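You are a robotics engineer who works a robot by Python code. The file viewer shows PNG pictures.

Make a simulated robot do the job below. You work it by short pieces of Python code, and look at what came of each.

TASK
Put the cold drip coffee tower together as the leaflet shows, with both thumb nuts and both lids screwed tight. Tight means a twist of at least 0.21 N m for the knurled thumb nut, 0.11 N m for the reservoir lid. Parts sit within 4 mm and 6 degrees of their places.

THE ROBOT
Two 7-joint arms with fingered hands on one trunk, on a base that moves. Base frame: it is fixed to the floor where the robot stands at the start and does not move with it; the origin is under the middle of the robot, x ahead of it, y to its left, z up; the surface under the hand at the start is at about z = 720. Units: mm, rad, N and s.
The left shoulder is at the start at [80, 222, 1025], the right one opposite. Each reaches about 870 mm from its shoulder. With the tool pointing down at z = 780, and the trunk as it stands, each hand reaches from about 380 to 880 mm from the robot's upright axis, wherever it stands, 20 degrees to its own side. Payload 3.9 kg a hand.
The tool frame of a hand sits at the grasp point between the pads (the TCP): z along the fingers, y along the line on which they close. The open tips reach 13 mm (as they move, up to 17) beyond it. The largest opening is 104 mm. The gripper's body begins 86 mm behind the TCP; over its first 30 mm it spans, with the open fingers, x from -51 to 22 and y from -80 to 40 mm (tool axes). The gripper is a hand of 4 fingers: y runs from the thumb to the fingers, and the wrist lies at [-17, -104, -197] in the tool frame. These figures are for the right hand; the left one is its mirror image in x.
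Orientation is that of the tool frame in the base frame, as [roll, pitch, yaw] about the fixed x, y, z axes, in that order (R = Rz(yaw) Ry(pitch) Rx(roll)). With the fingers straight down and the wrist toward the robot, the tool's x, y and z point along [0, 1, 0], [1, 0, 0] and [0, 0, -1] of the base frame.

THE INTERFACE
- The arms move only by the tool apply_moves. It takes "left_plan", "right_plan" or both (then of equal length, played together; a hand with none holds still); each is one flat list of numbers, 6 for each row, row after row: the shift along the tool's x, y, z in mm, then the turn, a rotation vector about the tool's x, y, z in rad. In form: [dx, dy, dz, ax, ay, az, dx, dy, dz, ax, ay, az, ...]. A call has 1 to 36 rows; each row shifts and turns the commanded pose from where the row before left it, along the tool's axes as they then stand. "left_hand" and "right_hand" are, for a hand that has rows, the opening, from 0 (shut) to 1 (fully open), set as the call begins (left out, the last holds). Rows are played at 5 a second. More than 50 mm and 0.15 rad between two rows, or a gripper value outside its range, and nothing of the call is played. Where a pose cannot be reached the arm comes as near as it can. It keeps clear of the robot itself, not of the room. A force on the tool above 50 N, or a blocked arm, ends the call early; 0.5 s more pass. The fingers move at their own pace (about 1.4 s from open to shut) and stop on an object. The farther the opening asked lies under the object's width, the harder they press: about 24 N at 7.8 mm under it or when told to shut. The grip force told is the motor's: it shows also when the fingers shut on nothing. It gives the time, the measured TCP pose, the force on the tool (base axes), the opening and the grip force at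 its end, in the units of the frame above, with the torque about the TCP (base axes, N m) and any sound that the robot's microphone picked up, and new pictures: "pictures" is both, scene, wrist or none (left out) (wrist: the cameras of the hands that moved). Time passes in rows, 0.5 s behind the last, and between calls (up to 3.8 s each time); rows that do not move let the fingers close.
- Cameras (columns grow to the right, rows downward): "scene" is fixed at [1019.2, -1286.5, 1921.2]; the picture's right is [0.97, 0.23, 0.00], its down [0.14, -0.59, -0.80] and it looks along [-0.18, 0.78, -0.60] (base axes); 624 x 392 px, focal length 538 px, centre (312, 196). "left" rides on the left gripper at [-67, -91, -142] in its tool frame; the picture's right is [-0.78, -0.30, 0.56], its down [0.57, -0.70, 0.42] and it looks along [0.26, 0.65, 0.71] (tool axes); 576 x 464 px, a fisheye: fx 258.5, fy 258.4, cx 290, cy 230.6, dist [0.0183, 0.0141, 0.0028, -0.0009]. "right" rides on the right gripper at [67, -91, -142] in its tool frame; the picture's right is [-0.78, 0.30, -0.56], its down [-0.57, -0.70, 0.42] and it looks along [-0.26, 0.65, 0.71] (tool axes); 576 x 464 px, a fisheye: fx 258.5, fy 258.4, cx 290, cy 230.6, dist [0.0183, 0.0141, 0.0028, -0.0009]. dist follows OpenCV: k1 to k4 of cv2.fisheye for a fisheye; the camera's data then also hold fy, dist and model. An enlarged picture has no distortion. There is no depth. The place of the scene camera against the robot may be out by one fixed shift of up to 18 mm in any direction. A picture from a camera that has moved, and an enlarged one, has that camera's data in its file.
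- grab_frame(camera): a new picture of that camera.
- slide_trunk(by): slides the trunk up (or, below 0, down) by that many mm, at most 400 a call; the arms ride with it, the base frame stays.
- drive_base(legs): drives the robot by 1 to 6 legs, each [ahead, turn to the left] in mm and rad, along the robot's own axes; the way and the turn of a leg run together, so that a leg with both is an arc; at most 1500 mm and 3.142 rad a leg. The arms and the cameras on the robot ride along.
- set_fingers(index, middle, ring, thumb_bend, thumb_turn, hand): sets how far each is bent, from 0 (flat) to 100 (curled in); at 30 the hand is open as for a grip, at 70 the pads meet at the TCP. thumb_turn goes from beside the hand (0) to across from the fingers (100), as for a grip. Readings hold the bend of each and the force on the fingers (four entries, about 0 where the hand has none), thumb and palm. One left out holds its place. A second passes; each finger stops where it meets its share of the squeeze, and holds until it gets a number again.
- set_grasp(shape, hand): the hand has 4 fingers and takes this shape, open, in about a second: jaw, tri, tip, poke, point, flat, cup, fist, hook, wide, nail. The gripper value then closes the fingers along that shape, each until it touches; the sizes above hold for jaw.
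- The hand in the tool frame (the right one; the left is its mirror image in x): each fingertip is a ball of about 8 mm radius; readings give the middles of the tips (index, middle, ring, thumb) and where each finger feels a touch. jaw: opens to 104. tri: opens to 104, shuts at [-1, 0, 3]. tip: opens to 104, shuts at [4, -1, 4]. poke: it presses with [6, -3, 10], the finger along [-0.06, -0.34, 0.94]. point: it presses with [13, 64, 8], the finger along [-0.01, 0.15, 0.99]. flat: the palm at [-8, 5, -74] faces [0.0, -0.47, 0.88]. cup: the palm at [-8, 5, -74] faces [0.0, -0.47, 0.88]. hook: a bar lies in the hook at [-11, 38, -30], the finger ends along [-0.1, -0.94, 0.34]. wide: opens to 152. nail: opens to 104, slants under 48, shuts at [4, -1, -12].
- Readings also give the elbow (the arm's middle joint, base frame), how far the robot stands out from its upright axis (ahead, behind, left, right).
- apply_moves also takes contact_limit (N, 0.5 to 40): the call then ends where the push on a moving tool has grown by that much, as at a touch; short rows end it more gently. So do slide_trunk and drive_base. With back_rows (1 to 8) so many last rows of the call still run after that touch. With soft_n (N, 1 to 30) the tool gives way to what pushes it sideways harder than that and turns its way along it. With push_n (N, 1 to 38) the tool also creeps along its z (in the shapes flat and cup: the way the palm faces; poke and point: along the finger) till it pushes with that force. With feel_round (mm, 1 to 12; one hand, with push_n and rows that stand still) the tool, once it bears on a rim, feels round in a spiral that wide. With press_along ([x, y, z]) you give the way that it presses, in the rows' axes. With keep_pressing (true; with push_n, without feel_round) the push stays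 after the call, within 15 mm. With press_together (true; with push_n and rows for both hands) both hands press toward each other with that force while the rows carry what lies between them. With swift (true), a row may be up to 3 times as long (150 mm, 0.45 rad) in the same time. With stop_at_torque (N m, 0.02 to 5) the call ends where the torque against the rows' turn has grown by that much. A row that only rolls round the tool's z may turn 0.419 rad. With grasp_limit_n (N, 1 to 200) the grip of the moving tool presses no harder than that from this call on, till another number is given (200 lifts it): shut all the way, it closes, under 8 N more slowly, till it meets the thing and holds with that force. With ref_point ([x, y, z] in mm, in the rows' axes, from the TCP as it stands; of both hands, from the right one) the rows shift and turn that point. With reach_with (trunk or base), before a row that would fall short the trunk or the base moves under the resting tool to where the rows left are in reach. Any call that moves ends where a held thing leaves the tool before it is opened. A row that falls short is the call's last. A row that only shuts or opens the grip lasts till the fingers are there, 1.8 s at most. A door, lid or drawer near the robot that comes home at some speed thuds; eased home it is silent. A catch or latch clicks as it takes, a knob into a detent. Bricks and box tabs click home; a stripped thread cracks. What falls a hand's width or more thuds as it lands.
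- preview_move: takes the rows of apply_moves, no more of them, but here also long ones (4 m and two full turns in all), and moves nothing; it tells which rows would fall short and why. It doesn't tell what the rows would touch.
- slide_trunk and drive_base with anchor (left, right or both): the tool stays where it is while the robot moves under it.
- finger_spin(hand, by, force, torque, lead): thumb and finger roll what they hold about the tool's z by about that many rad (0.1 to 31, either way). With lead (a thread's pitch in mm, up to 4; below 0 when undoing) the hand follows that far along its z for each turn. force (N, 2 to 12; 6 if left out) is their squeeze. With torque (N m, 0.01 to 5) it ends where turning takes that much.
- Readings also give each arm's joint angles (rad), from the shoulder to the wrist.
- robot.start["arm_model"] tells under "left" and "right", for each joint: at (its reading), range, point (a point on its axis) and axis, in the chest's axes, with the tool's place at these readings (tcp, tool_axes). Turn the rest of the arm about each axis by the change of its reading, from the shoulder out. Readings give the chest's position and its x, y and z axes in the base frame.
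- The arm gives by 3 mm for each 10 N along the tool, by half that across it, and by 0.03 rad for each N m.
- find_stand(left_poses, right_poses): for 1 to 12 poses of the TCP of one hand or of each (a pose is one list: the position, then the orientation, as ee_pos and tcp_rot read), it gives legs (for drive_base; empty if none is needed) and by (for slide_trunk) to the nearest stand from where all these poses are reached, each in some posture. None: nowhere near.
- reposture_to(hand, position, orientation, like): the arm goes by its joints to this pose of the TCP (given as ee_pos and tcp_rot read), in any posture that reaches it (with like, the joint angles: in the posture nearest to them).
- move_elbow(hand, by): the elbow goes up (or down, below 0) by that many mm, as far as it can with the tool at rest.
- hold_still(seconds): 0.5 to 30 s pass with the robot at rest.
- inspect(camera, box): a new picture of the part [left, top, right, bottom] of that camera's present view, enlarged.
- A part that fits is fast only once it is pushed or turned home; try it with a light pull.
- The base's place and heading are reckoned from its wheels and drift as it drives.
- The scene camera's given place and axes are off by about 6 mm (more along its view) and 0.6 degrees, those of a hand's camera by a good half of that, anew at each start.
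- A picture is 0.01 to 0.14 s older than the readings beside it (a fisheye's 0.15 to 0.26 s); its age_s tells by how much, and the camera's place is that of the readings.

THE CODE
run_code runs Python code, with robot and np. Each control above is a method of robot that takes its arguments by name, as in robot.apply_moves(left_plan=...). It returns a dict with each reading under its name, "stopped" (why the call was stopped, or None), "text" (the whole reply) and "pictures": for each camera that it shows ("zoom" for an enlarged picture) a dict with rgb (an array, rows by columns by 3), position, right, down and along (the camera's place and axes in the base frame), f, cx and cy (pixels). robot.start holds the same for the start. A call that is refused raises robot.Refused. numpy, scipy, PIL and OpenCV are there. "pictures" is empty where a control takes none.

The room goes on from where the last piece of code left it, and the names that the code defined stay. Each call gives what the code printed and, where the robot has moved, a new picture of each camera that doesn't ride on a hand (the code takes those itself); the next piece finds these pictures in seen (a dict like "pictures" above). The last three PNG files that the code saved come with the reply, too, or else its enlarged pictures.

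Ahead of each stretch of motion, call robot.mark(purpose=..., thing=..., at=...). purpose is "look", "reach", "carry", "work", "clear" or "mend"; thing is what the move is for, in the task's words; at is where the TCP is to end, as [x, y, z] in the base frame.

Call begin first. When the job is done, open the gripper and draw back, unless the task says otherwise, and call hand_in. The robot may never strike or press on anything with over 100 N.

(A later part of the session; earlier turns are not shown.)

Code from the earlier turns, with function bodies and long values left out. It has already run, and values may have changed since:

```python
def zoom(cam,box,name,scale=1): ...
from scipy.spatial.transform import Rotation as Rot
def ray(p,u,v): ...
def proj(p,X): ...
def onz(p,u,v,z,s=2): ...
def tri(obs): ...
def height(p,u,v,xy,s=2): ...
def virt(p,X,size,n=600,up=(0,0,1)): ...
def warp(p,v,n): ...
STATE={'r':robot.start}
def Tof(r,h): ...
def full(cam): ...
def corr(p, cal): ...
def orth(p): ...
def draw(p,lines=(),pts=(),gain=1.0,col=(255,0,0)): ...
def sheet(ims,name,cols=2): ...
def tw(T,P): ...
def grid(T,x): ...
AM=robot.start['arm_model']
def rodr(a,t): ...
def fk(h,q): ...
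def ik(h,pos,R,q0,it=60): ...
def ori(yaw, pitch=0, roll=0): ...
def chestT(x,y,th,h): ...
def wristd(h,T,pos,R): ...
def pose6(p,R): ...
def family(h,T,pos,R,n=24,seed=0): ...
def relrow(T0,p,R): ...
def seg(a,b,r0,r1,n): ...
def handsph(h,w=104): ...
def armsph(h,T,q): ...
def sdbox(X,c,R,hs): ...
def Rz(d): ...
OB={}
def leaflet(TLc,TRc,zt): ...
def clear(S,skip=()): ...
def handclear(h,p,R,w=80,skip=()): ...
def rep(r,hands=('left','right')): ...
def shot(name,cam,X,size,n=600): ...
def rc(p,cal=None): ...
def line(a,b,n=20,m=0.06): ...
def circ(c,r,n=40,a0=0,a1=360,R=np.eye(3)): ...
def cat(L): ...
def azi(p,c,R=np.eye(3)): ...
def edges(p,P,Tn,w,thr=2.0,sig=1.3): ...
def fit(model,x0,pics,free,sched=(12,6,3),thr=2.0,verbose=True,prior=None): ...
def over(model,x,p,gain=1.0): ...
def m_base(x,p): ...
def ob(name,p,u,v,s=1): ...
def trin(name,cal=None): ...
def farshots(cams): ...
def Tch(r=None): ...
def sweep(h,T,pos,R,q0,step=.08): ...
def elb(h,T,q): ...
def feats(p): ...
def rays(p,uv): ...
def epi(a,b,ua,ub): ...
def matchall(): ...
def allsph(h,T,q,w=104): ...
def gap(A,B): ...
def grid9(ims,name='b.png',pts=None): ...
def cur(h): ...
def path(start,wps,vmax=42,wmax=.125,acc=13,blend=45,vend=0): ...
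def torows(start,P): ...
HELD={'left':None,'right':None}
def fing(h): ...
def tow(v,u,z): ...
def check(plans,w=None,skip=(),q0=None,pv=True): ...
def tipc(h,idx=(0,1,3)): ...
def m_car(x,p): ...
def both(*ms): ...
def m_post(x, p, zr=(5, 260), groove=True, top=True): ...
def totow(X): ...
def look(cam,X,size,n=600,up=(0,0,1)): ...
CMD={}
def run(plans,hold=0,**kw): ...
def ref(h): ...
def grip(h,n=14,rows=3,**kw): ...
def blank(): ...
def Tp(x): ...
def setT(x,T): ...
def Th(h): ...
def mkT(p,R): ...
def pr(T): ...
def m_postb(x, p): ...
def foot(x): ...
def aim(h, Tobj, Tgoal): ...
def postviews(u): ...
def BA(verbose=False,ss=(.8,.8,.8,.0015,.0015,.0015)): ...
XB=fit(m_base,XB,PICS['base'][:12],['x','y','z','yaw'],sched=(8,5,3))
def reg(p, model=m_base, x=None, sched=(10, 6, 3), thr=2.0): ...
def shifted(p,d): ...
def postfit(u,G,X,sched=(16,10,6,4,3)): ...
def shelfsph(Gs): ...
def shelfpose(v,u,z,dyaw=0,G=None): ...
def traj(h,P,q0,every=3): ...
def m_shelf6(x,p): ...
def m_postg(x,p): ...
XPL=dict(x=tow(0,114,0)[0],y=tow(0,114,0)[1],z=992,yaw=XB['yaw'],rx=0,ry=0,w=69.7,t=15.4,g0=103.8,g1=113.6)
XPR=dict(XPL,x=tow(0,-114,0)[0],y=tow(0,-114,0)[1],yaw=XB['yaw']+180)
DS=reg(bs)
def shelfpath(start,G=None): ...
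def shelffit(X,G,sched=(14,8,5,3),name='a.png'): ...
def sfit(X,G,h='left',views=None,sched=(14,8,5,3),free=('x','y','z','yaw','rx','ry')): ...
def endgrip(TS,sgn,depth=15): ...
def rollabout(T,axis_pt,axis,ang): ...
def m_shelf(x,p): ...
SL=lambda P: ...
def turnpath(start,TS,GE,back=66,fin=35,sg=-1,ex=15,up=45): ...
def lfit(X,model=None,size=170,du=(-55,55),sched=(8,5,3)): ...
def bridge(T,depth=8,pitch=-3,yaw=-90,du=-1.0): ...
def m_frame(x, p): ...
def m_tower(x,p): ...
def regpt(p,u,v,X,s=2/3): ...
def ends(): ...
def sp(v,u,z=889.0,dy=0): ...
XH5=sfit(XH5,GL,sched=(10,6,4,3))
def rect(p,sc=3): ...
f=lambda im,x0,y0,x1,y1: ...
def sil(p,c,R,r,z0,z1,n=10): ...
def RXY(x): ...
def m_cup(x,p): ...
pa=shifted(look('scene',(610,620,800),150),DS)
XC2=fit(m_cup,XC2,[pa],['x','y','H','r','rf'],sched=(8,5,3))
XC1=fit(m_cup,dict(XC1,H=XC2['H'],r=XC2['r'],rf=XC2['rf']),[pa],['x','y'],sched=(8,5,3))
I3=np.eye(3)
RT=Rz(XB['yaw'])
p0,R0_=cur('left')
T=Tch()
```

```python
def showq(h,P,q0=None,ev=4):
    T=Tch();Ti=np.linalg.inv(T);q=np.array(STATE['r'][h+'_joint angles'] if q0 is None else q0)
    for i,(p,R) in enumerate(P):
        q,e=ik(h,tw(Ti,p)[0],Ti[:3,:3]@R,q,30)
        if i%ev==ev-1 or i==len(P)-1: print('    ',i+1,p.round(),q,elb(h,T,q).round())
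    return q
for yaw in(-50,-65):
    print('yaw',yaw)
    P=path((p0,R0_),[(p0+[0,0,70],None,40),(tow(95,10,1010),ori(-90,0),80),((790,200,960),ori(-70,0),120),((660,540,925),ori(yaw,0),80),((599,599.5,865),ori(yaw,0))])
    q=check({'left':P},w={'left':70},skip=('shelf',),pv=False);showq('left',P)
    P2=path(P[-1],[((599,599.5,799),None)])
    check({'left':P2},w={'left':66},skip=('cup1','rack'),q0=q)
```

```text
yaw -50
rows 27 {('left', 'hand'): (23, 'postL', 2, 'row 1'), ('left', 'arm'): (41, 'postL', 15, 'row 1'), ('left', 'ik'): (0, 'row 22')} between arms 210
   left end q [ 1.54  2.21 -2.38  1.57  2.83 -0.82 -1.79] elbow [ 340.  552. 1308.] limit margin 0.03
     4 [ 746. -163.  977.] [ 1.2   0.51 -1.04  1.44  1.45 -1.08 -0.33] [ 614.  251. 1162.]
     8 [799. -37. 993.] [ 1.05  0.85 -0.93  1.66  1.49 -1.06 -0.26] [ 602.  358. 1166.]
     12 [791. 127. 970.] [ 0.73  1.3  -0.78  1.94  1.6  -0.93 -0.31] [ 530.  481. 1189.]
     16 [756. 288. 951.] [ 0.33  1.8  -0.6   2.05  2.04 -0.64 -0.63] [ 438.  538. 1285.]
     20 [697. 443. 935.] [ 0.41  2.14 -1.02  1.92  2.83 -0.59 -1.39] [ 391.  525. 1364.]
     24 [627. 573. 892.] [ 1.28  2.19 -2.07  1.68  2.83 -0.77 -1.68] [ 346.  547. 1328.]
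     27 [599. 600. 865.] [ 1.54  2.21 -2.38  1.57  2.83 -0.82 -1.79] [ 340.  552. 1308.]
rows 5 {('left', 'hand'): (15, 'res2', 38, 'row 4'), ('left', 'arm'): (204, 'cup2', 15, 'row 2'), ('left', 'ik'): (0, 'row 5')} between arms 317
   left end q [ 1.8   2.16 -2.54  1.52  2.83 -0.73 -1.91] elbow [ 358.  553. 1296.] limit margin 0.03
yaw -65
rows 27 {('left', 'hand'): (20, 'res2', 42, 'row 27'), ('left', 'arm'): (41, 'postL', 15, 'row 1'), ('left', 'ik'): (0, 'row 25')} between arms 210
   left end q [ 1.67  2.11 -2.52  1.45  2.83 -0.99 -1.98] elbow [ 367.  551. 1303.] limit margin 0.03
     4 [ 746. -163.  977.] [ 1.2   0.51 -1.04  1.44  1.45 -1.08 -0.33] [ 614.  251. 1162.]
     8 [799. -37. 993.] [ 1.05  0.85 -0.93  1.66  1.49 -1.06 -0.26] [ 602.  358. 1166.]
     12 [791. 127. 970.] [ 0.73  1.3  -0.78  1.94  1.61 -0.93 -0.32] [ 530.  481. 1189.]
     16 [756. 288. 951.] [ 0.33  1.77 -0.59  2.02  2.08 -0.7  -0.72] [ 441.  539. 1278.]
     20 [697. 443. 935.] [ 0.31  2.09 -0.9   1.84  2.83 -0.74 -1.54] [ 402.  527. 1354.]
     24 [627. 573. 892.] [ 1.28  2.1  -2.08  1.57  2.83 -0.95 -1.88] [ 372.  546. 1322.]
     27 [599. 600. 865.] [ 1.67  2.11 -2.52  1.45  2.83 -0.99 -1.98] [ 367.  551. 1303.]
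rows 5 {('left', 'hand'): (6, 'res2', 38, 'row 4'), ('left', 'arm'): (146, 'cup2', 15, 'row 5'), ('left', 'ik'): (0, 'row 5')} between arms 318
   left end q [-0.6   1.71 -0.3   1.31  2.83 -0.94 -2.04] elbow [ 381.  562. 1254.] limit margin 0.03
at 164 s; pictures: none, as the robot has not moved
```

```python
def posture(h,X,R,qs,ez,T=None):
    T=Tch() if T is None else T
    S=sweep(h,T,X,R,np.array(qs,float));S=[q for q in S if q[5]<0]
    return min(S,key=lambda q:abs(elb(h,T,q)[2]-ez)) if S else None
qr=[-0.82,1.33,0.29,1.45,2.29,-0.99,-1.64]
for yaw in(-45,-60):
  for ez in(1200,1130):
    qa=posture('left',(599,599.5,799),ori(yaw,0),qr,ez);print('yaw',yaw,'ez',ez,qa)
    Pb=path((np.array((599,599.5,799.)),ori(yaw,0)),[((599,599.5,880),None,30),((690,520,920),None,80),((800,200,930),ori(-45,0),120),(tow(95,30,990),ori(-30,0),60),(tow(0,-52,990),ori(-20,0),30),(tow(0,-52,908),None)])
    check({'left':Pb},w={'left':46},skip=('cup1','rack','shelf'),q0={'left':qa});showq('left',Pb,qa,5)
```

```text
yaw -45 ez 1200 [-0.95  1.29  0.37  1.56  2.27 -0.79 -1.41]
rows 29 {('left', 'hand'): (10, 'postL', 48, 'row 21'), ('left', 'arm'): (120, 'sheet', 15, 'row 14'), ('left', 'ik'): (0, 'row 29')} between arms 121
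   left end q [-1.12  2.54  1.07  1.99  0.8  -0.96  2.23] elbow [ 527.  402. 1369.] limit margin 0.03
     5 [653. 551. 904.] [-1.11  1.34  0.71  1.8   2.11 -0.84 -1.03] [ 274.  572. 1238.]
     10 [743. 366. 925.] [-1.12  1.83  0.65  2.03  1.89 -0.41 -0.35] [ 395.  548. 1305.]
     15 [796. 165. 938.] [-1.12  2.48  0.58  1.94  0.89 -0.13  1.15] [ 520.  426. 1356.]
     20 [805. -41. 972.] [-1.12  2.54  0.96  1.83  1.02 -0.49  1.46] [ 528.  403. 1366.]
     25 [ 711. -206.  986.] [-1.12  2.54  1.2   1.96  1.01 -0.99  1.97] [ 526.  400. 1372.]
     29 [ 702. -212.  908.] [-1.12  2.54  1.07  1.99  0.8  -0.96  2.23] [ 527.  402. 1369.]
yaw -45 ez 1130 [-0.8   0.99  0.52  1.61  1.84 -1.01 -1.24]
rows 29 {('left', 'hand'): (10, 'postL', 48, 'row 21'), ('left', 'arm'): (54, 'sheet', 9, 'row 29')} between arms 121
   left end q [ 0.99  0.17 -1.17  1.44  0.34 -1.43  1.33] elbow [ 560.  184. 1076.] limit margin 0.22
     5 [653. 551. 904.] [-0.89  1.14  0.69  1.84  1.85 -1.02 -0.93] [ 255.  564. 1175.]
     10 [743. 366. 925.] [-0.61  1.55  0.28  2.07  1.61 -0.66 -0.26] [ 365.  567. 1229.]
     15 [796. 165. 938.] [ 0.38  1.24 -0.58  2.07  1.   -0.93  0.39] [ 487.  502. 1140.]
     20 [805. -41. 972.] [ 0.84  0.69 -0.87  1.8   0.65 -1.28  0.79] [ 579.  341. 1096.]
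     25 [ 711. -206.  986.] [ 1.07  0.21 -1.06  1.54  0.43 -1.55  1.25] [ 576.  185. 1102.]
     29 [ 702. -212.  908.] [ 0.99  0.17 -1.17  1.44  0.34 -1.43  1.33] [ 560.  184. 1076.]
yaw -60 ez 1200 [-0.83  1.37  0.27  1.44  2.35 -0.97 -1.66]
rows 29 {('left', 'hand'): (10, 'postL', 48, 'row 21'), ('left', 'arm'): (128, 'sheet', 15, 'row 14'), ('left', 'ik'): (0, 'row 29')} between arms 121
   left end q [-1.12  2.54  2.04  2.48  2.83  1.98 -2.41] elbow [ 514.  398. 1393.] limit margin 0.03
     5 [653. 551. 904.] [-1.1   1.49  0.67  1.65  2.35 -0.97 -1.39] [ 312.  572. 1258.]
     10 [743. 366. 925.] [-1.12  1.89  0.67  1.94  2.2  -0.48 -0.71] [ 408.  541. 1311.]
     15 [796. 165. 938.] [-0.88  2.54  0.4   1.91  2.66  0.03 -0.28] [ 508.  410. 1392.]
     20 [805. -41. 972.] [-0.74  2.54  0.38  1.91  2.83  0.29 -0.09] [ 494.  409. 1410.]
     25 [ 711. -206.  986.] [-1.12  2.54  2.15  2.48  2.83  1.98 -2.51] [ 512.  399. 1395.]
     29 [ 702. -212.  908.] [-1.12  2.54  2.04  2.48  2.83  1.98 -2.41] [ 514.  398. 1393.]
yaw -60 ez 1130 [-0.71  1.06  0.47  1.49  1.92 -1.18 -1.49]
rows 29 {('left', 'hand'): (10, 'postL', 48, 'row 21'), ('left', 'arm'): (55, 'sheet', 9, 'row 29')} between arms 121
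   left end q [ 0.99  0.17 -1.18  1.44  0.35 -1.43  1.34] elbow [ 560.  185. 1077.] limit margin 0.30
     5 [653. 551. 904.] [-0.8   1.21  0.64  1.72  1.98 -1.18 -1.21] [ 282.  567. 1176.]
     10 [743. 366. 925.] [-0.53  1.55  0.24  2.01  1.78 -0.72 -0.5 ] [ 373.  565. 1227.]
     15 [796. 165. 938.] [ 0.39  1.26 -0.59  2.07  1.01 -0.92  0.38] [ 488.  503. 1144.]
     20 [805. -41. 972.] [ 0.85  0.7  -0.87  1.81  0.66 -1.27  0.79] [ 580.  342. 1098.]
     25 [ 711. -206.  986.] [ 1.08  0.21 -1.06  1.54  0.44 -1.55  1.26] [ 577.  186. 1103.]
     29 [ 702. -212.  908.] [ 0.99  0.17 -1.18  1.44  0.35 -1.43  1.34] [ 560.  185. 1077.]
at 164 s; pictures: none, as the robot has not moved
```

```python
def simq(h,P,q0=None,T=None):
    T=Tch() if T is None else T;Ti=np.linalg.inv(T);q=np.array(STATE['r'][h+'_joint angles'] if q0 is None else q0);Q=[];em=0
    for p,R in P:
        q,e=ik(h,tw(Ti,p)[0],Ti[:3,:3]@R,q,20);Q.append(q);em=max(em,e)
    return np.array(Q),em
import time
rng=np.random.default_rng(0);out=[];t0=time.time()
for dz in(0,50):
  T=Tch().copy();T[2,3]+=dz
  for x2 in(780,860):
    for z2 in(880,960):
      for y1,y2 in((-90,-70),(-60,-40),(-98,-98),(-50,-15)):
        for pit in(0,20):
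          s=p0+[0,0,dz]
          P=path((s,R0_),[(p0+[0,0,70],None,40),(tow(95,10,1010),ori(y1,pit/2),80),((x2,200,z2),ori(y2,pit),120),((680,530,915),ori(-50,pit/2),80),((599,599.5,865),ori(-50,0))])
          Q,em=simq('left',P,T=T);out.append((round(elb('left',T,Q[-1])[2]-dz),round(Q[:,1].max(),2),dz,x2,z2,y1,y2,pit,round(em,4)))
out.sort();[print(o) for o in out[:25]];print(time.time()-t0)
```

```text
(1223, np.float64(1.45), 50, 780, 880, -50, -15, 20, np.float64(0.0007))
(1227, np.float64(1.57), 50, 780, 960, -90, -70, 20, np.float64(0.0008))
(1229, np.float64(1.49), 50, 780, 880, -90, -70, 20, np.float64(0.0008))
(1229, np.float64(1.54), 50, 860, 960, -90, -70, 20, np.float64(0.0008))
(1231, np.float64(1.5), 50, 860, 880, -90, -70, 20, np.float64(0.0008))
(1231, np.float64(1.52), 0, 780, 880, -50, -15, 20, np.float64(0.0023))
(1231, np.float64(1.57), 0, 860, 880, -90, -70, 20, np.float64(0.0015))
(1231, np.float64(1.58), 0, 780, 880, -90, -70, 20, np.float64(0.0014))
(1231, np.float64(1.6), 0, 860, 880, -50, -15, 20, np.float64(0.0024))
(1231, np.float64(1.62), 0, 860, 960, -90, -70, 20, np.float64(0.0014))
(1231, np.float64(1.66), 0, 780, 960, -90, -70, 20, np.float64(0.0009))
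(1231, np.float64(1.68), 0, 780, 880, -98, -98, 20, np.float64(0.0022))
(1231, np.float64(1.69), 0, 780, 960, -50, -15, 20, np.float64(0.0333))
(1231, np.float64(1.69), 0, 860, 960, -50, -15, 20, np.float64(0.0055))
(1231, np.float64(1.7), 0, 780, 880, -60, -40, 20, np.float64(0.0029))
(1231, np.float64(1.7), 0, 780, 960, -98, -98, 20, np.float64(0.0018))
(1231, np.float64(1.71), 0, 860, 880, -98, -98, 20, np.float64(0.0024))
(1231, np.float64(1.73), 0, 780, 960, -60, -40, 20, np.float64(0.0052))
(1231, np.float64(1.73), 0, 860, 960, -98, -98, 20, np.float64(0.002))
(1232, np.float64(1.5), 50, 780, 960, -50, -15, 20, np.float64(0.0008))
(1247, np.float64(1.58), 50, 860, 880, -50, -15, 20, np.float64(0.0008))
(1252, np.float64(1.61), 50, 860, 960, -50, -15, 20, np.float64(0.0008))
(1259, np.float64(1.62), 50, 780, 880, -98, -98, 20, np.float64(0.0008))
(1259, np.float64(1.66), 50, 780, 960, -98, -98, 20, np.float64(0.0008))
(1262, np.float64(1.67), 50, 860, 960, -98, -98, 20, np.float64(0.0008))
6.090782880783081
at 164 s; pictures: none, as the robot has not moved
```

```python
q0=np.array(STATE['r']['left_joint angles'])
_Tch=Tch
def withT(dz):
    global Tch
    T=_Tch().copy();T[2,3]+=dz;Tch=lambda:T
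def resetT():
    global Tch
    Tch=_Tch
for dz in(50,):
  withT(dz)
  for ez in(1150,1130,1110,1090):
    s=p0+[0,0,dz];qa=posture('left',s,R0_,q0,ez);print('ez',ez,qa,elb('left',Tch(),qa))
    P=path((s,R0_),[(p0+[0,0,75],None,40),(tow(95,10,1005),ori(-85,0),80),((790,200,930),ori(-60,5),120),((680,530,915),ori(-50,0),80),((599,599.5,865),ori(-50,0))])
    q=check({'left':P},w={'left':70},skip=('shelf',),q0={'left':qa});showq('left',P,qa,6)
    qq=check({'left':path(P[-1],[((624,682,880),None),((624,682,799),None)])},w={'left':66},skip=('cup2','rack'),q0=q)
resetT()
```

```text
ez 1150 [ 1.01  0.43 -1.07  1.46  1.26 -1.03 -0.37] [ 590.93  251.13 1152.86]
rows 26 {('left', 'hand'): (22, 'postL', 48, 'row 6'), ('left', 'arm'): (90, 'postL', 14, 'row 1'), ('left', 'ik'): (0, 'row 26')} between arms 206
   left end q [ 1.08  1.91 -2.18  1.35  2.83 -0.85 -2.1 ] elbow [ 417.  542. 1351.] limit margin 0.03
     6 [801. -75. 987.] [ 0.95  0.68 -0.91  1.56  1.26 -1.01 -0.19] [ 594.  324. 1168.]
     12 [787. 168. 939.] [ 0.38  1.28 -0.66  1.97  1.35 -0.71 -0.19] [ 485.  506. 1196.]
     18 [721. 406. 921.] [-0.52  1.87 -0.07  1.86  2.53 -0.44 -1.15] [ 411.  545. 1347.]
     24 [614. 586. 874.] [ 1.57  1.95 -2.54  1.42  2.83 -0.77 -2.02] [ 410.  542. 1357.]
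     26 [599. 600. 865.] [ 1.08  1.91 -2.18  1.35  2.83 -0.85 -2.1 ] [ 417.  542. 1351.]
rows 8 {('left', 'hand'): (21, 'cup1', 41, 'row 7'), ('left', 'arm'): (195, 'cup1', 15, 'row 8'), ('left', 'ik'): (0, 'row 3')} between arms 323
   left end q [-0.19  1.36 -0.39  0.76  2.6  -1.11 -1.87] elbow [ 392.  551. 1200.] limit margin 0.03
ez 1130 [ 0.92  0.36 -0.93  1.45  1.15 -1.13 -0.42] [ 574.52  243.33 1125.93]
rows 26 {('left', 'hand'): (22, 'postL', 48, 'row 6'), ('left', 'arm'): (87, 'postL', 14, 'row 1')} between arms 206
   left end q [-0.82  1.05  0.53  1.6   1.92 -1.06 -1.31] elbow [ 247.  554. 1193.] limit margin 0.33
     6 [801. -75. 987.] [ 0.85  0.57 -0.75  1.55  1.15 -1.13 -0.24] [ 580.  310. 1136.]
     12 [787. 168. 939.] [ 0.23  1.07 -0.41  1.95  1.24 -0.91 -0.26] [ 465.  491. 1138.]
     18 [721. 406. 921.] [-0.54  1.3   0.23  1.94  1.72 -0.81 -0.72] [ 337.  564. 1214.]
     24 [614. 586. 874.] [-0.81  1.07  0.53  1.64  1.91 -1.04 -1.25] [ 254.  557. 1197.]
     26 [599. 600. 865.] [-0.82  1.05  0.53  1.6   1.92 -1.06 -1.31] [ 247.  554. 1193.]
rows 8 {('left', 'hand'): (21, 'cup1', 41, 'row 7'), ('left', 'arm'): (194, 'cup1', 14, 'row 8')} between arms 324
   left end q [-0.3   1.07  0.31  0.87  1.88 -1.26 -1.67] elbow [ 353.  537. 1145.] limit margin 0.35
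ez 1110 [ 0.86  0.3  -0.85  1.44  1.07 -1.2  -0.45] [ 562.12  235.54 1109.81]
rows 26 {('left', 'hand'): (22, 'postL', 48, 'row 6'), ('left', 'arm'): (85, 'postL', 13, 'row 1')} between arms 206
   left end q [-0.73  0.91  0.6   1.62  1.75 -1.19 -1.27] elbow [ 241.  538. 1156.] limit margin 0.42
     6 [801. -75. 987.] [ 0.8   0.49 -0.65  1.54  1.07 -1.2  -0.28] [ 569.  297. 1117.]
     12 [787. 168. 939.] [ 0.18  0.92 -0.28  1.94  1.16 -1.05 -0.32] [ 452.  471. 1101.]
     18 [721. 406. 921.] [-0.45  1.07  0.29  1.94  1.53 -1.02 -0.71] [ 321.  545. 1154.]
     24 [614. 586. 874.] [-0.72  0.93  0.59  1.66  1.74 -1.17 -1.21] [ 247.  540. 1158.]
     26 [599. 600. 865.] [-0.73  0.91  0.6   1.62  1.75 -1.19 -1.27] [ 241.  538. 1156.]
rows 8 {('left', 'hand'): (21, 'cup1', 41, 'row 7'), ('left', 'arm'): (192, 'cup1', 14, 'row 8')} between arms 325
   left end q [-0.28  1.    0.43  0.89  1.74 -1.32 -1.65] elbow [ 352.  530. 1131.] limit margin 0.44
ez 1090 [ 0.79  0.2  -0.72  1.42  0.95 -1.29 -0.52] [ 541.91  220.31 1089.23]
rows 26 {('left', 'hand'): (22, 'postL', 48, 'row 6'), ('left', 'arm'): (75, 'sheet', 9, 'row 1')} between arms 206
   left end q [-0.6   0.75  0.7   1.63  1.56 -1.36 -1.26] elbow [ 245.  511. 1109.] limit margin 0.53
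     6 [801. -75. 987.] [ 0.74  0.37 -0.51  1.52  0.95 -1.31 -0.35] [ 553.  274. 1094.]
     12 [787. 168. 939.] [ 0.15  0.69 -0.14  1.93  1.03 -1.23 -0.41] [ 437.  431. 1057.]
     18 [721. 406. 921.] [-0.34  0.81  0.38  1.95  1.35 -1.26 -0.74] [ 318.  505. 1090.]
     24 [614. 586. 874.] [-0.58  0.76  0.69  1.67  1.54 -1.35 -1.2 ] [ 250.  512. 1109.]
     26 [599. 600. 865.] [-0.6   0.75  0.7   1.63  1.56 -1.36 -1.26] [ 245.  511. 1109.]
rows 8 {('left', 'hand'): (21, 'cup1', 41, 'row 7'), ('left', 'arm'): (190, 'cup1', 14, 'row 8')} between arms 325
   left end q [-0.23  0.92  0.57  0.89  1.56 -1.4  -1.64] elbow [ 355.  518. 1113.] limit margin 0.56
at 164 s; pictures: none, as the robot has not moved
```

```python
robot.mark(purpose='clear',thing='shelf',at=list(p0+[0,0,50]))
r=run({'left':[cur('left')]*2},left_hand=0.68);fing('left')
r=rep(robot.slide_trunk(by=50));CMD.clear()
e=r['left_elbow'][2]
r=rep(robot.move_elbow(hand='left',by=1112-e),('left',))
a=look('right',tow(0,0,890),330);b=look('scene',tow(0,0,890),330);sheet([a,b],'a.png')
```

```text
t 165.4 stopped None
  left [709.2, -162.0, 884.7] yaw/pitch/roll -98.3 -3.2 1.7 F [-0.3, 0.4, 0.5] M [0.01, 0.0, -0.03] w 70.7 gf 0.1 
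    q [1.082, 0.469, -1.161, 1.464, 1.33, -0.956, -0.347] elbow [601.4, 254.9, 1123.4]
   miss [ 0.5  0.2 -0.1] [ 0.11 -0.02  0.18]
   {'left_mean force': [-0.49, -0.17, 0.08]}
left tips [[-10.7, 42.6, 4.2], [11.1, 43.6, 4.2], [30.8, -6.7, -55.0], [0.2, -44.1, 3.3]] ff [0.0, 0.0, 0.0, 0.0, 0.0, 0.1] bend [43.0, 42.0, 96.0, 43.0, 99.0] tri
t 166.6 stopped None
  left [710.3, -161.9, 933.8] yaw/pitch/roll -98.2 -3.1 1.6 F [0.2, 0.3, -0.2] M [0.01, 0.02, -0.03] w 70.7 gf 0.1 
    q [1.093, 0.478, -1.176, 1.47, 1.342, -0.946, -0.342] elbow [601.4, 253.7, 1176.2]
  right [498.8, -400.8, 1008.9] yaw/pitch/roll 21.8 -0.2 0.0 F [-0.9, -0.2, -1.0] M [0.01, 0.01, 0.01] w 40.8 gf 0.0 
    q [1.51, 2.066, -1.916, 2.258, 1.911, -0.508, -0.475] elbow [99.7, -404.2, 1370.4]
t 167.6 stopped None
  left [710.2, -162.2, 934.2] yaw/pitch/roll -98.3 -3.1 1.7 F [-0.4, -1.0, 0.2] M [-0.02, 0.02, 0.01] w 70.7 gf 0.2 
    q [0.885, 0.321, -0.883, 1.438, 1.101, -1.166, -0.44] elbow [569.0, 240.1, 1118.6]
at 168 s; pictures: scene, a.png
```

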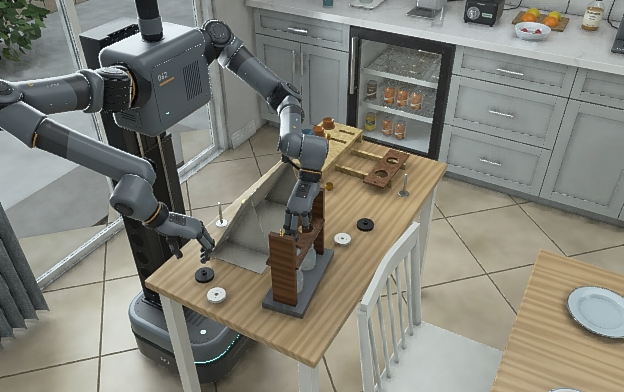

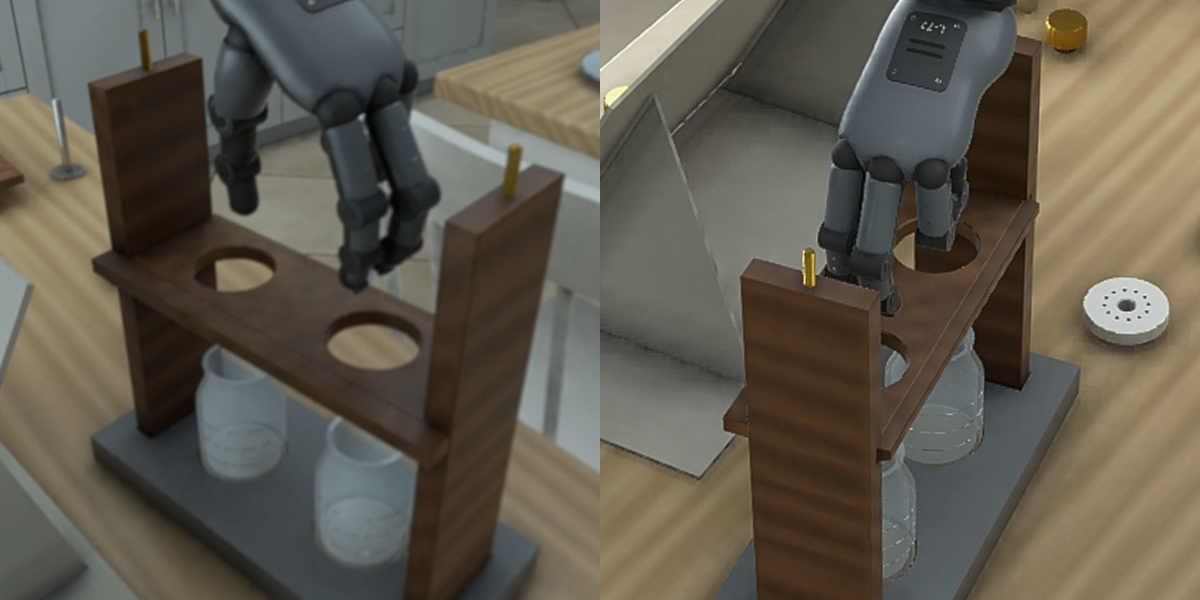

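```python
s,Rs=cur('left')
P=path((s,Rs),[(s+[0,0,25],None,40),(tow(95,10,1005),ori(-85,0),80),((790,200,930),ori(-60,5),120),((680,530,915),ori(-48,0),80),((599,599.5,858),ori(-45,0))])
q=check({'left':P},w={'left':70},skip=('shelf',));showq('left',P,None,6)
robot.mark(purpose='reach',thing='first cup',at=[599,599.5,858])
r=run({'left':P},left_hand=0.66)
pl=look('left',(599,599.5,795),150);ps=look('scene',(599,599.5,810),200)
sheet([over(m_cup,XC1,pl),ps],'a.png')
```

```text
rows 26 {('left', 'hand'): (22, 'postL', 48, 'row 6'), ('left', 'arm'): (86, 'postL', 14, 'row 1')} between arms 217
   left end q [-0.79  0.94  0.56  1.64  1.79 -1.06 -1.21] elbow [ 235.  544. 1171.] limit margin 0.37
   every row is in reach
     6 [801. -74. 987.] [ 0.82  0.53 -0.69  1.54  1.1  -1.17 -0.27] [ 574.  304. 1126.]
     12 [787. 169. 939.] [ 0.19  0.98 -0.34  1.95  1.19 -0.99 -0.29] [ 457.  482. 1118.]
     18 [721. 408. 921.] [-0.5   1.16  0.27  1.95  1.58 -0.92 -0.68] [ 324.  556. 1179.]
     24 [614. 587. 869.] [-0.77  0.97  0.55  1.68  1.77 -1.05 -1.16] [ 242.  547. 1174.]
     26 [599. 600. 858.] [-0.79  0.94  0.56  1.64  1.79 -1.06 -1.21] [ 235.  544. 1171.]
t 173.1 stopped None
  left [598.0, 599.2, 859.9] yaw/pitch/roll -44.9 0.1 -0.1 F [-0.7, -0.1, 0.9] M [0.04, -0.03, 0.01] w 67.9 gf 0.1 
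    q [-0.749, 0.885, 0.595, 1.646, 1.721, -1.121, -1.197] elbow [235.3, 537.1, 1151.7]
   miss [-1.  -0.3  1.9] [-0.19 -0.02  0.09]
at 173 s; pictures: scene, a.png
```

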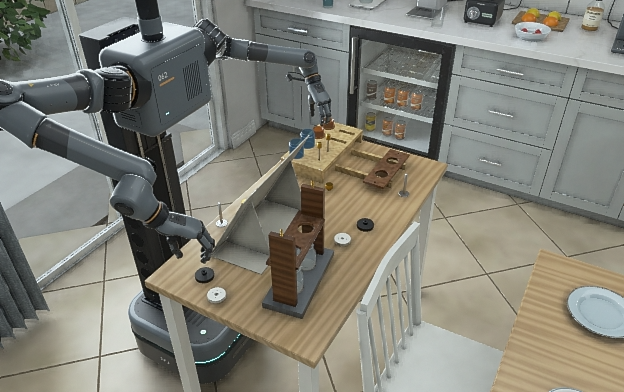

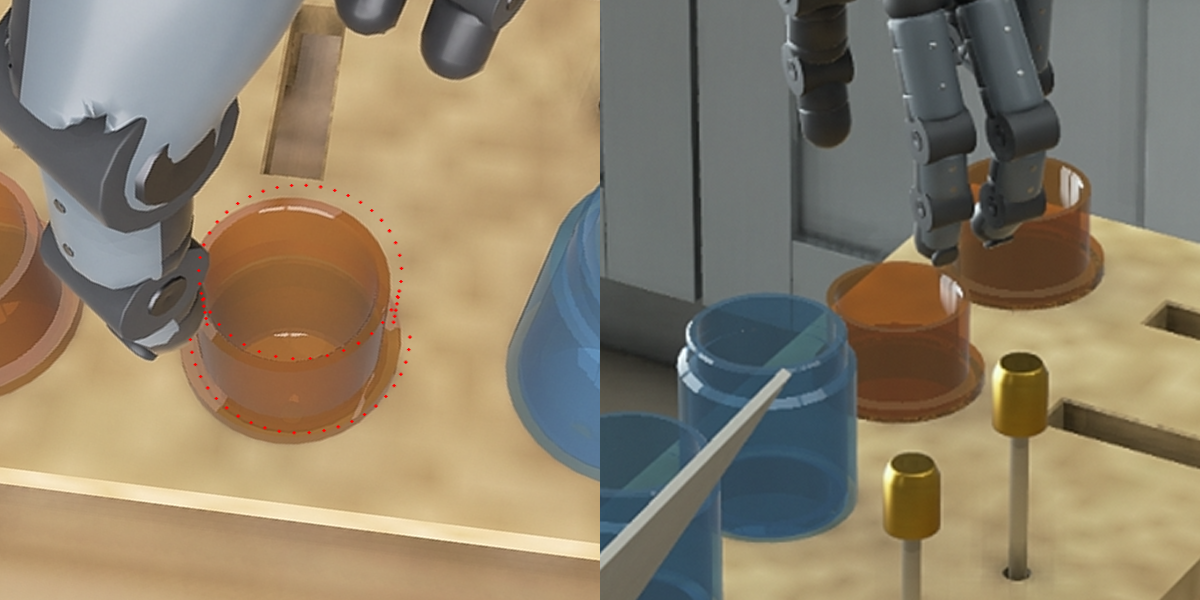

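```python
ps1=shifted(look('scene',(599,599.5,795),130),DS)
XC1b=fit(m_cup,dict(XC1,x=596.5,y=601,r=23),[pl],['x','y','H','r','rf'],sched=(10,5,3))
XC1c=fit(m_cup,XC1b,[pl,ps1],['x','y','z','H','r','rf'],sched=(8,5,3))
pl2=look('left',(622,682,795),150)
pr_=look('right',tow(0,0,880),340,800);psn=shifted(look('scene',tow(0,0,880),340,800),DS)
dr=reg(look('right',tow(0,0,745),300));print('right shift',dr);pr_=shifted(pr_,dr)
ppl=[shifted(look('right',tow(0,114,870),300),dr),shifted(look('scene',tow(0,114,870),300),DS)];ppr=[shifted(look('right',tow(0,-114,870),300),dr),shifted(look('scene',tow(0,-114,870),300),DS)]
xl=fit(m_postg,XPL,ppl,['x','y','rx','ry']);xr=fit(m_postg,XPR,ppr,['x','y','rx','ry'])
print(totow([xl['x'],xl['y'],992]),totow([xr['x'],xr['y'],992]))
psh=[shifted(look('right',tow(0,0,888),280),dr),shifted(look('scene',tow(0,0,888),280),DS)]
XH6=fit(m_shelf,XH5,psh,['x','y','z','yaw','rx','ry']);print(totow([XH6['x'],XH6['y'],XH6['z']]))
sheet([over(m_cup,XC1c,pl),over(m_cup,XC1c,ps1),pl2,over(m_postg,xl,ppl[0]),over(m_postg,xr,ppr[0]),over(m_shelf,XH6,psh[0])],'a.png',3)
```

```text
{'x': 596.22, 'y': 602.51, 'H': 31.15, 'r': 23.67, 'rf': 28.82} n [70] med 0.16
{'x': 596.78, 'y': 602.42, 'z': 778.53, 'H': 30.62, 'r': 23.79, 'rf': 29.11} n [70, 41] med 0.4
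right shift [ 0.77 -0.42  0.  ]
{'x': 723.71, 'y': -46.83, 'rx': -0.4, 'ry': -0.12} n [150, 161] med 0.51
{'x': 693.47, 'y': -273.56, 'rx': 0.06, 'ry': -0.02} n [155, 157] med 0.48
[ -0.43 114.55 992.  ] [   0.28 -114.19  992.  ]
{'x': 708.65, 'y': -160.07, 'z': 888.74, 'yaw': -7.9, 'rx': -0.07, 'ry': -0.51} n [135, 114] med 0.24
[ -0.03   0.32 888.74]
at 173 s; pictures: a.png
```

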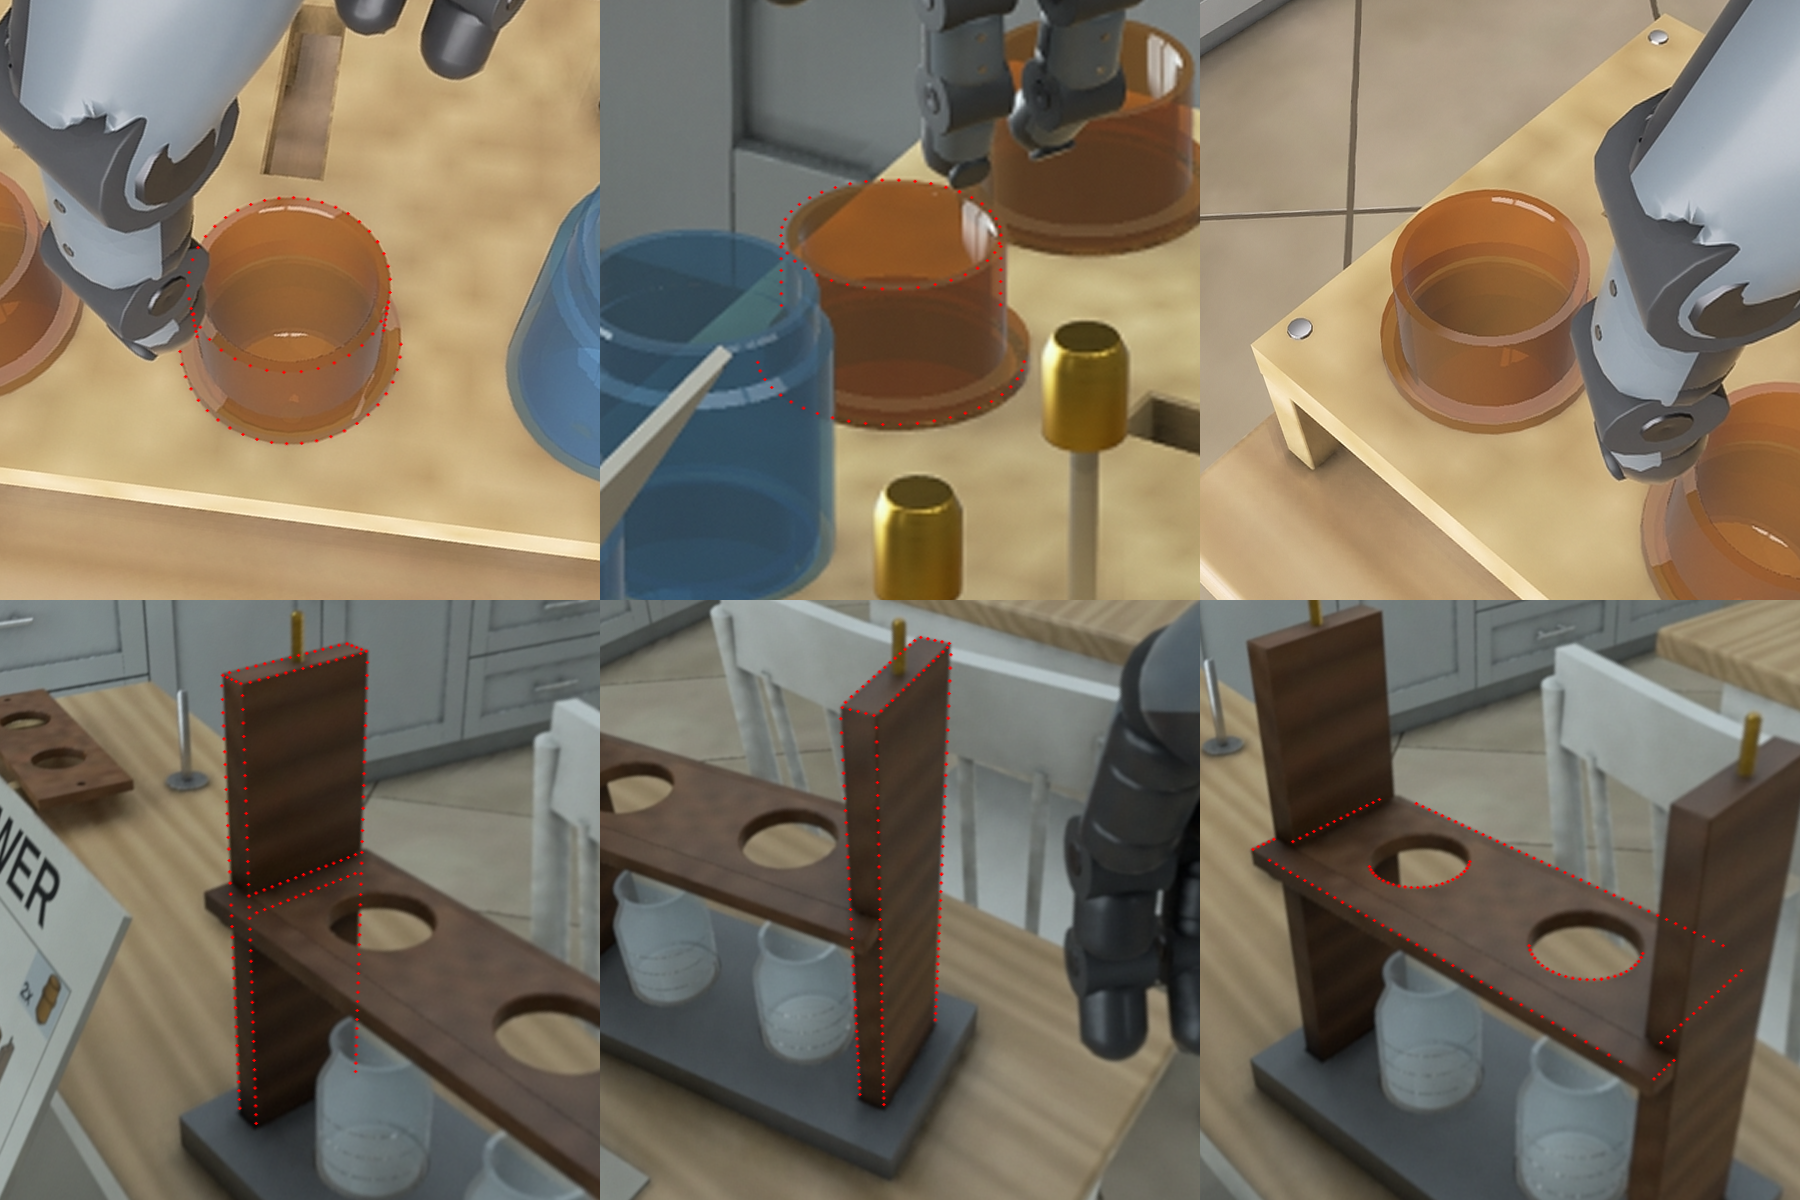

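```python
XC2b=fit(m_cup,dict(XC1b,x=621.5,y=685),[pl2],['x','y'],sched=(10,5,3))
SHOTS={'res':[look('left',(571,520,810),170),look('left',(546,437,810),170)],'needle':[look('left',(661,490,830),120),look('left',(637,421,830),120)]}
def goto_corr(h,pos,R,k=.7):
    pc,Rc=ref(h);pm,Rm=cur(h)
    return np.array(pos,float)+(pc-pm)*k,Rot.from_rotvec(Rot.from_matrix(Rc@Rm.T).as_rotvec()*k).as_matrix()@R
Rg=ori(-45,0);g=np.array([596.4,602.5,798.0])-Rg@[0.3,0.5,0]
pg,Rg2=goto_corr('left',g,Rg)
P=path(ref('left'),[(pg+[0,0,30],Rg2,20),(pg,Rg2)],vmax=25)
check({'left':P},w={'left':67},skip=('cup1',))
robot.mark(purpose='reach',thing='first cup',at=list(g))
r=run({'left':P},hold=1);print(g)
r=grip('left',10,5);print(tipc('left'))
pl=look('left',(596.4,602.5,795),150);ps=look('scene',(596.4,602.5,810),160)
sheet([pl,ps]+SHOTS['res']+SHOTS['needle'],'a.png',3)
```

```text
{'x': 620.76, 'y': 683.89} n [71] med 0.15
rows 5 {('left', 'hand'): (6, 'rack', 42, 'row 5'), ('left', 'arm'): (151, 'cup2', 15, 'row 5')} between arms 324
   left end q [-0.63  0.85  0.47  1.48  1.69 -1.08 -1.32] elbow [ 252.  525. 1128.] limit margin 0.42
   every row is in reach
t 174.4 stopped None
  left [595.4, 603.6, 797.5] yaw/pitch/roll -44.9 -0.1 0.3 F [-0.2, 0.4, -0.4] M [0.02, -0.01, -0.01] w 67.9 gf 0.1 
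    q [-0.644, 0.846, 0.478, 1.492, 1.693, -1.068, -1.318] elbow [250.1, 524.6, 1129.4]
   miss [-1.13  0.75  0.83] [ 0.22 -0.15  0.21]
[595.83 602.64 798.  ]
t 177.0 stopped None
  left [595.6, 603.4, 797.7] yaw/pitch/roll -44.9 -0.1 0.3 F [0.7, -1.1, 0.5] M [-0.01, 0.0, 0.0] w 42.1 gf 9.6 
    q [-0.644, 0.846, 0.478, 1.494, 1.693, -1.066, -1.316] elbow [250.1, 524.6, 1129.4]
   miss [-0.93  0.55  1.03] [ 0.22 -0.15  0.21]
   {'left_mean force': [0.37, -0.58, -0.03], 'left_touch': [[-8.1, 25.8, 4.0], [9.9, 26.0, 3.5], None, [0.6, -20.4, 2.9]]}
left tips [[-9.8, 31.3, 4.1], [10.5, 31.1, 3.7], [29.9, -6.5, -62.3], [0.4, -26.3, 2.9]] ff [4.2, 4.8, 0.0, 0.0, 8.0, 0.0] bend [52.0, 52.0, 100.0, 56.0, 100.0] tri
(array([0.08, 3.35, 3.57]), np.float64(29.647449537719854))
at 177 s; pictures: scene, a.png
```

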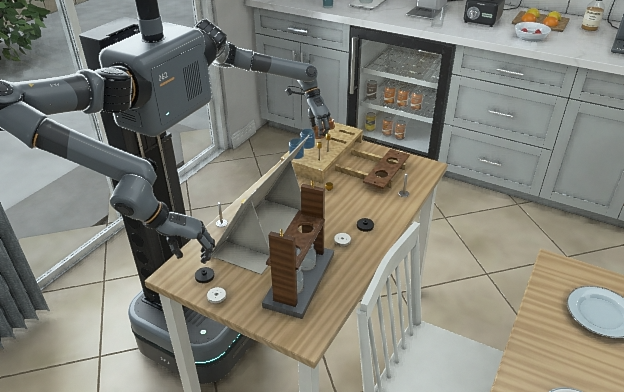

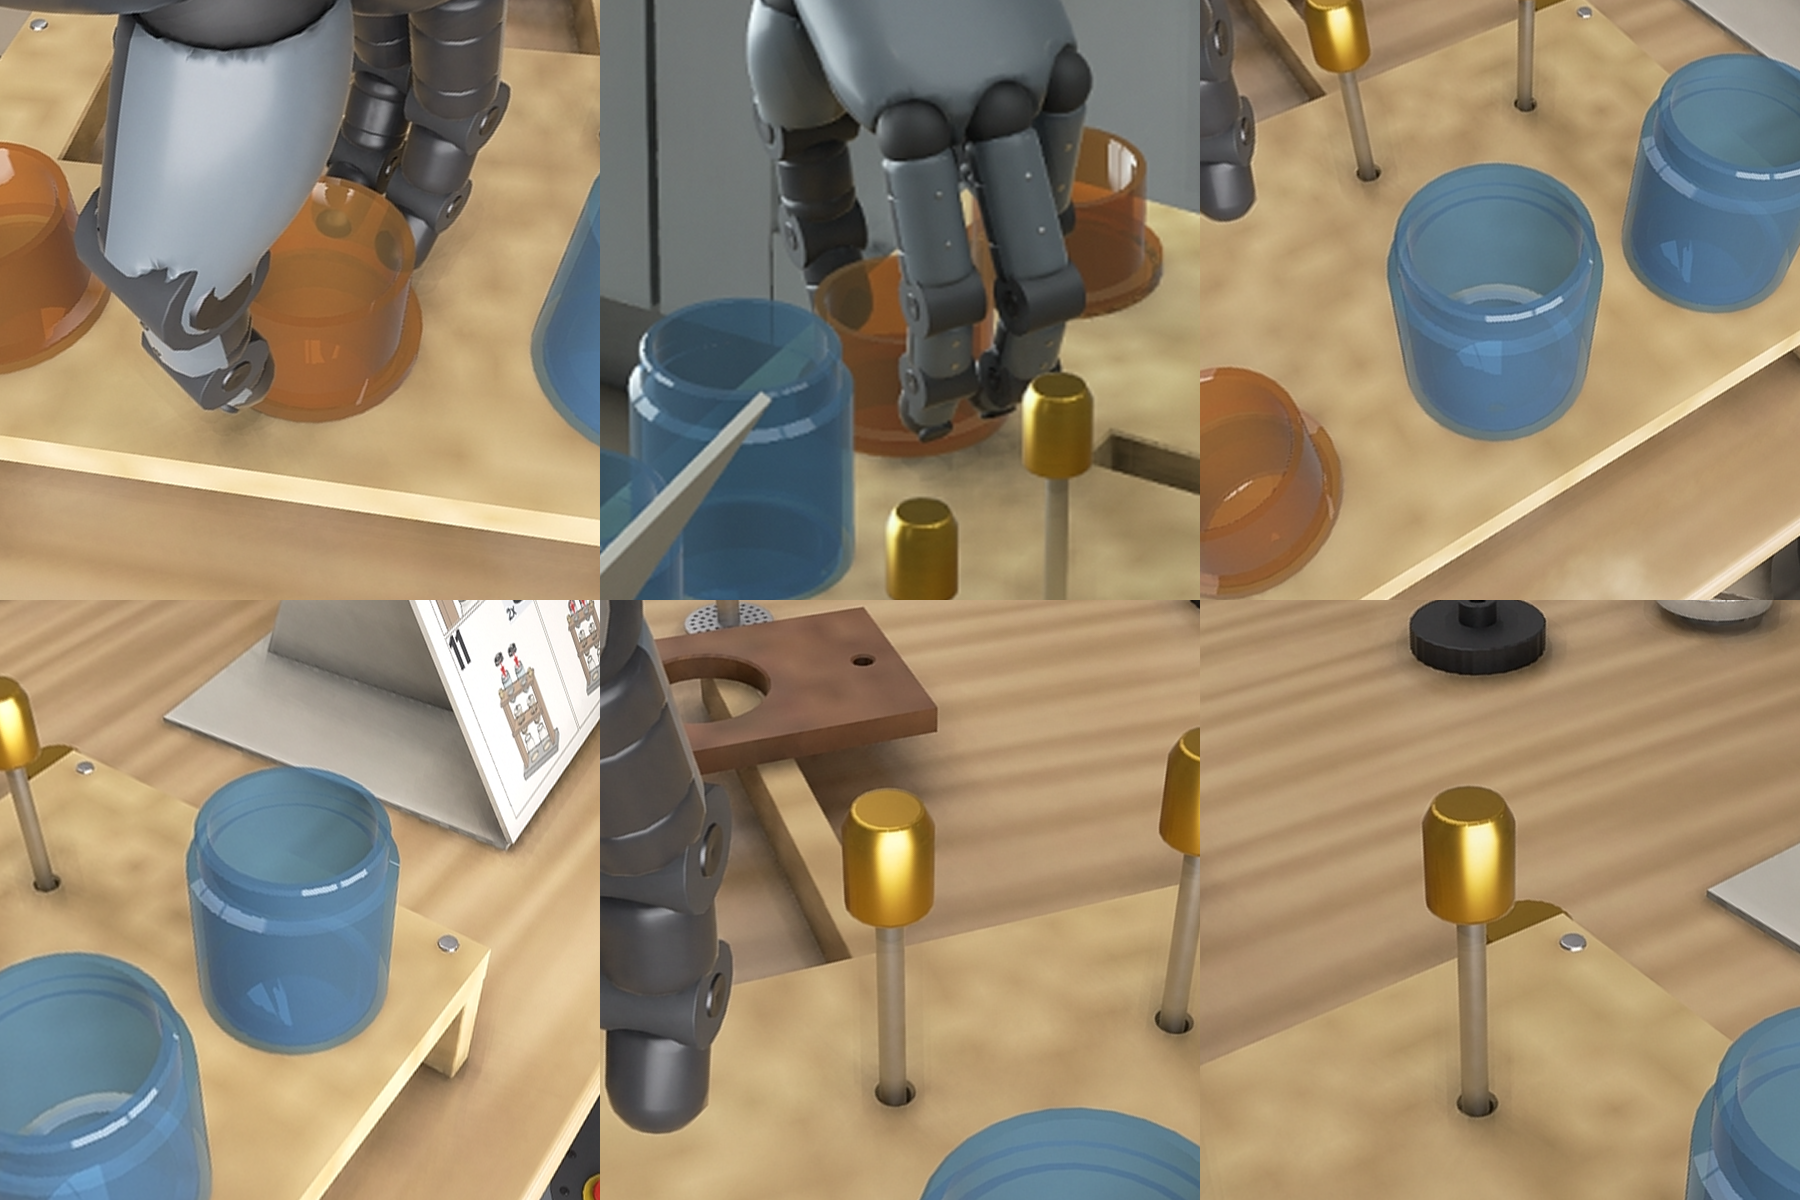

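```python
OB.pop('cup1');OB['cup2']=((621,684,795),I3,(22,22,16))
OB['n1']=((637,421,818),I3,(8,8,39));OB['n2']=((661,492,818),I3,(8,8,39))
HELD['left']=[[0,3,z,r_] for z,r_ in((0,24),(17,29),(35,24),(45,22))]
s,Rs=ref('left');Rp=ori(-22,0);tp=tow(0,-52,975)-Rp@[0,3.3,0]
P=path((s,Rs),[(s+[0,0,95],None,30),((740,560,935),ori(-48,0),80),((810,200,950),ori(-45,0),120),(tow(120,20,985),ori(-32,0),70),(tp,Rp)],acc=10)
q=check({'left':P},w={'left':44},skip=('rack',));showq('left',P,None,6)
check({'left':path(P[-1],[(tp-[0,0,67],None)])},w={'left':66},skip=('shelf','carR'),q0=q)
```

```text
rows 31 {('left', 'hand'): (22, 'res2', 38, 'row 1'), ('left', 'arm'): (91, 'sheet', 9, 'row 22'), ('left', 'held'): (19, 'shelf', 3, 'row 31')} between arms 129
   left end q [ 0.86  0.07 -1.    1.45  0.18 -1.49  1.14] elbow [ 530.  175. 1095.] limit margin 0.37
   every row is in reach
     6 [671. 581. 914.] [-0.63  1.05  0.57  1.63  1.74 -1.15 -1.05] [ 284.  552. 1171.]
     12 [775. 378. 943.] [-0.26  1.2   0.11  1.9   1.44 -0.94 -0.41] [ 374.  547. 1174.]
     18 [813. 135. 957.] [ 0.35  0.93 -0.49  1.94  0.82 -1.08  0.28] [ 489.  453. 1115.]
     24 [ 826. -109.  980.] [ 0.85  0.36 -0.82  1.46  0.47 -1.24  0.69] [ 566.  254. 1112.]
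     30 [ 703. -209.  975.] [ 0.86  0.08 -0.99  1.45  0.19 -1.48  1.12] [ 532.  177. 1096.]
     31 [ 699. -211.  975.] [ 0.86  0.07 -1.    1.45  0.18 -1.49  1.14] [ 530.  175. 1095.]
rows 5 {('left', 'hand'): (23, 'postR', 38, 'row 1'), ('left', 'arm'): (61, 'sheet', 11, 'row 5'), ('left', 'held'): (25, 'postR', 1, 'row 1')} between arms 113
   left end q [ 0.8   0.06 -1.07  1.33  0.13 -1.34  1.19] elbow [ 517.  180. 1080.] limit margin 0.46
at 177 s; pictures: scene
```

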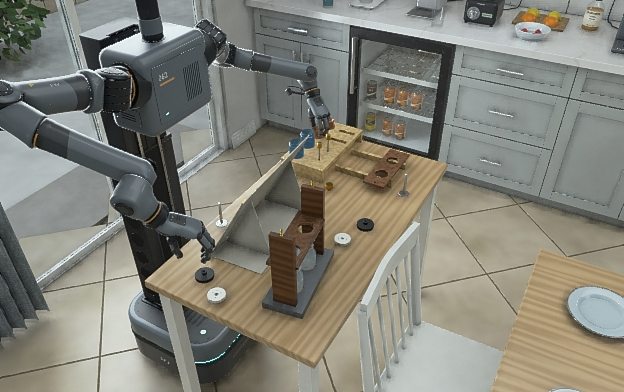

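```python
robot.mark(purpose='carry',thing='first cup',at=list(tp))
r=run({'left':P},hold=1);fing('left');print(tipc('left'))
c=tw(Th('left'),[0,3.3,19])[0]
pl=look('left',c-[0,0,30],200);pr_=shifted(look('right',c-[0,0,30],200),dr);ps=shifted(look('scene',c-[0,0,30],200),DS)
XK=dict(XC1c,x=c[0],y=c[1],z=c[2],r=23.7,rf=29,H=31)
sheet([over(m_cup,XK,p) for p in(pl,pr_,ps)],'a.png',3)
```

```text
t 183.6 stopped None
  left [700.5, -210.1, 975.2] yaw/pitch/roll -21.7 0.1 0.1 F [-0.3, -0.2, -0.5] M [-0.01, -0.04, 0.01] w 41.9 gf 10.1 
    q [0.922, 0.126, -1.07, 1.464, 0.262, -1.473, 1.215] elbow [543.8, 185.1, 1110.0]
   miss [1.96 0.57 0.2 ] [ 0.05 -0.18  0.3 ]
   {'left_touch': [[-8.4, 25.6, 4.3], [10.3, 25.8, 4.3], None, [0.3, -20.2, 3.0]]}
left tips [[-9.8, 31.3, 4.1], [10.5, 31.1, 3.7], [29.6, -5.3, -63.9], [0.4, -26.3, 2.9]] ff [3.9, 4.7, 0.0, 0.0, 8.2, 0.0] bend [52.0, 52.0, 100.0, 56.0, 100.0] tri
(array([0.08, 3.35, 3.57]), np.float64(29.647449537719854))
at 184 s; pictures: scene, a.png
```

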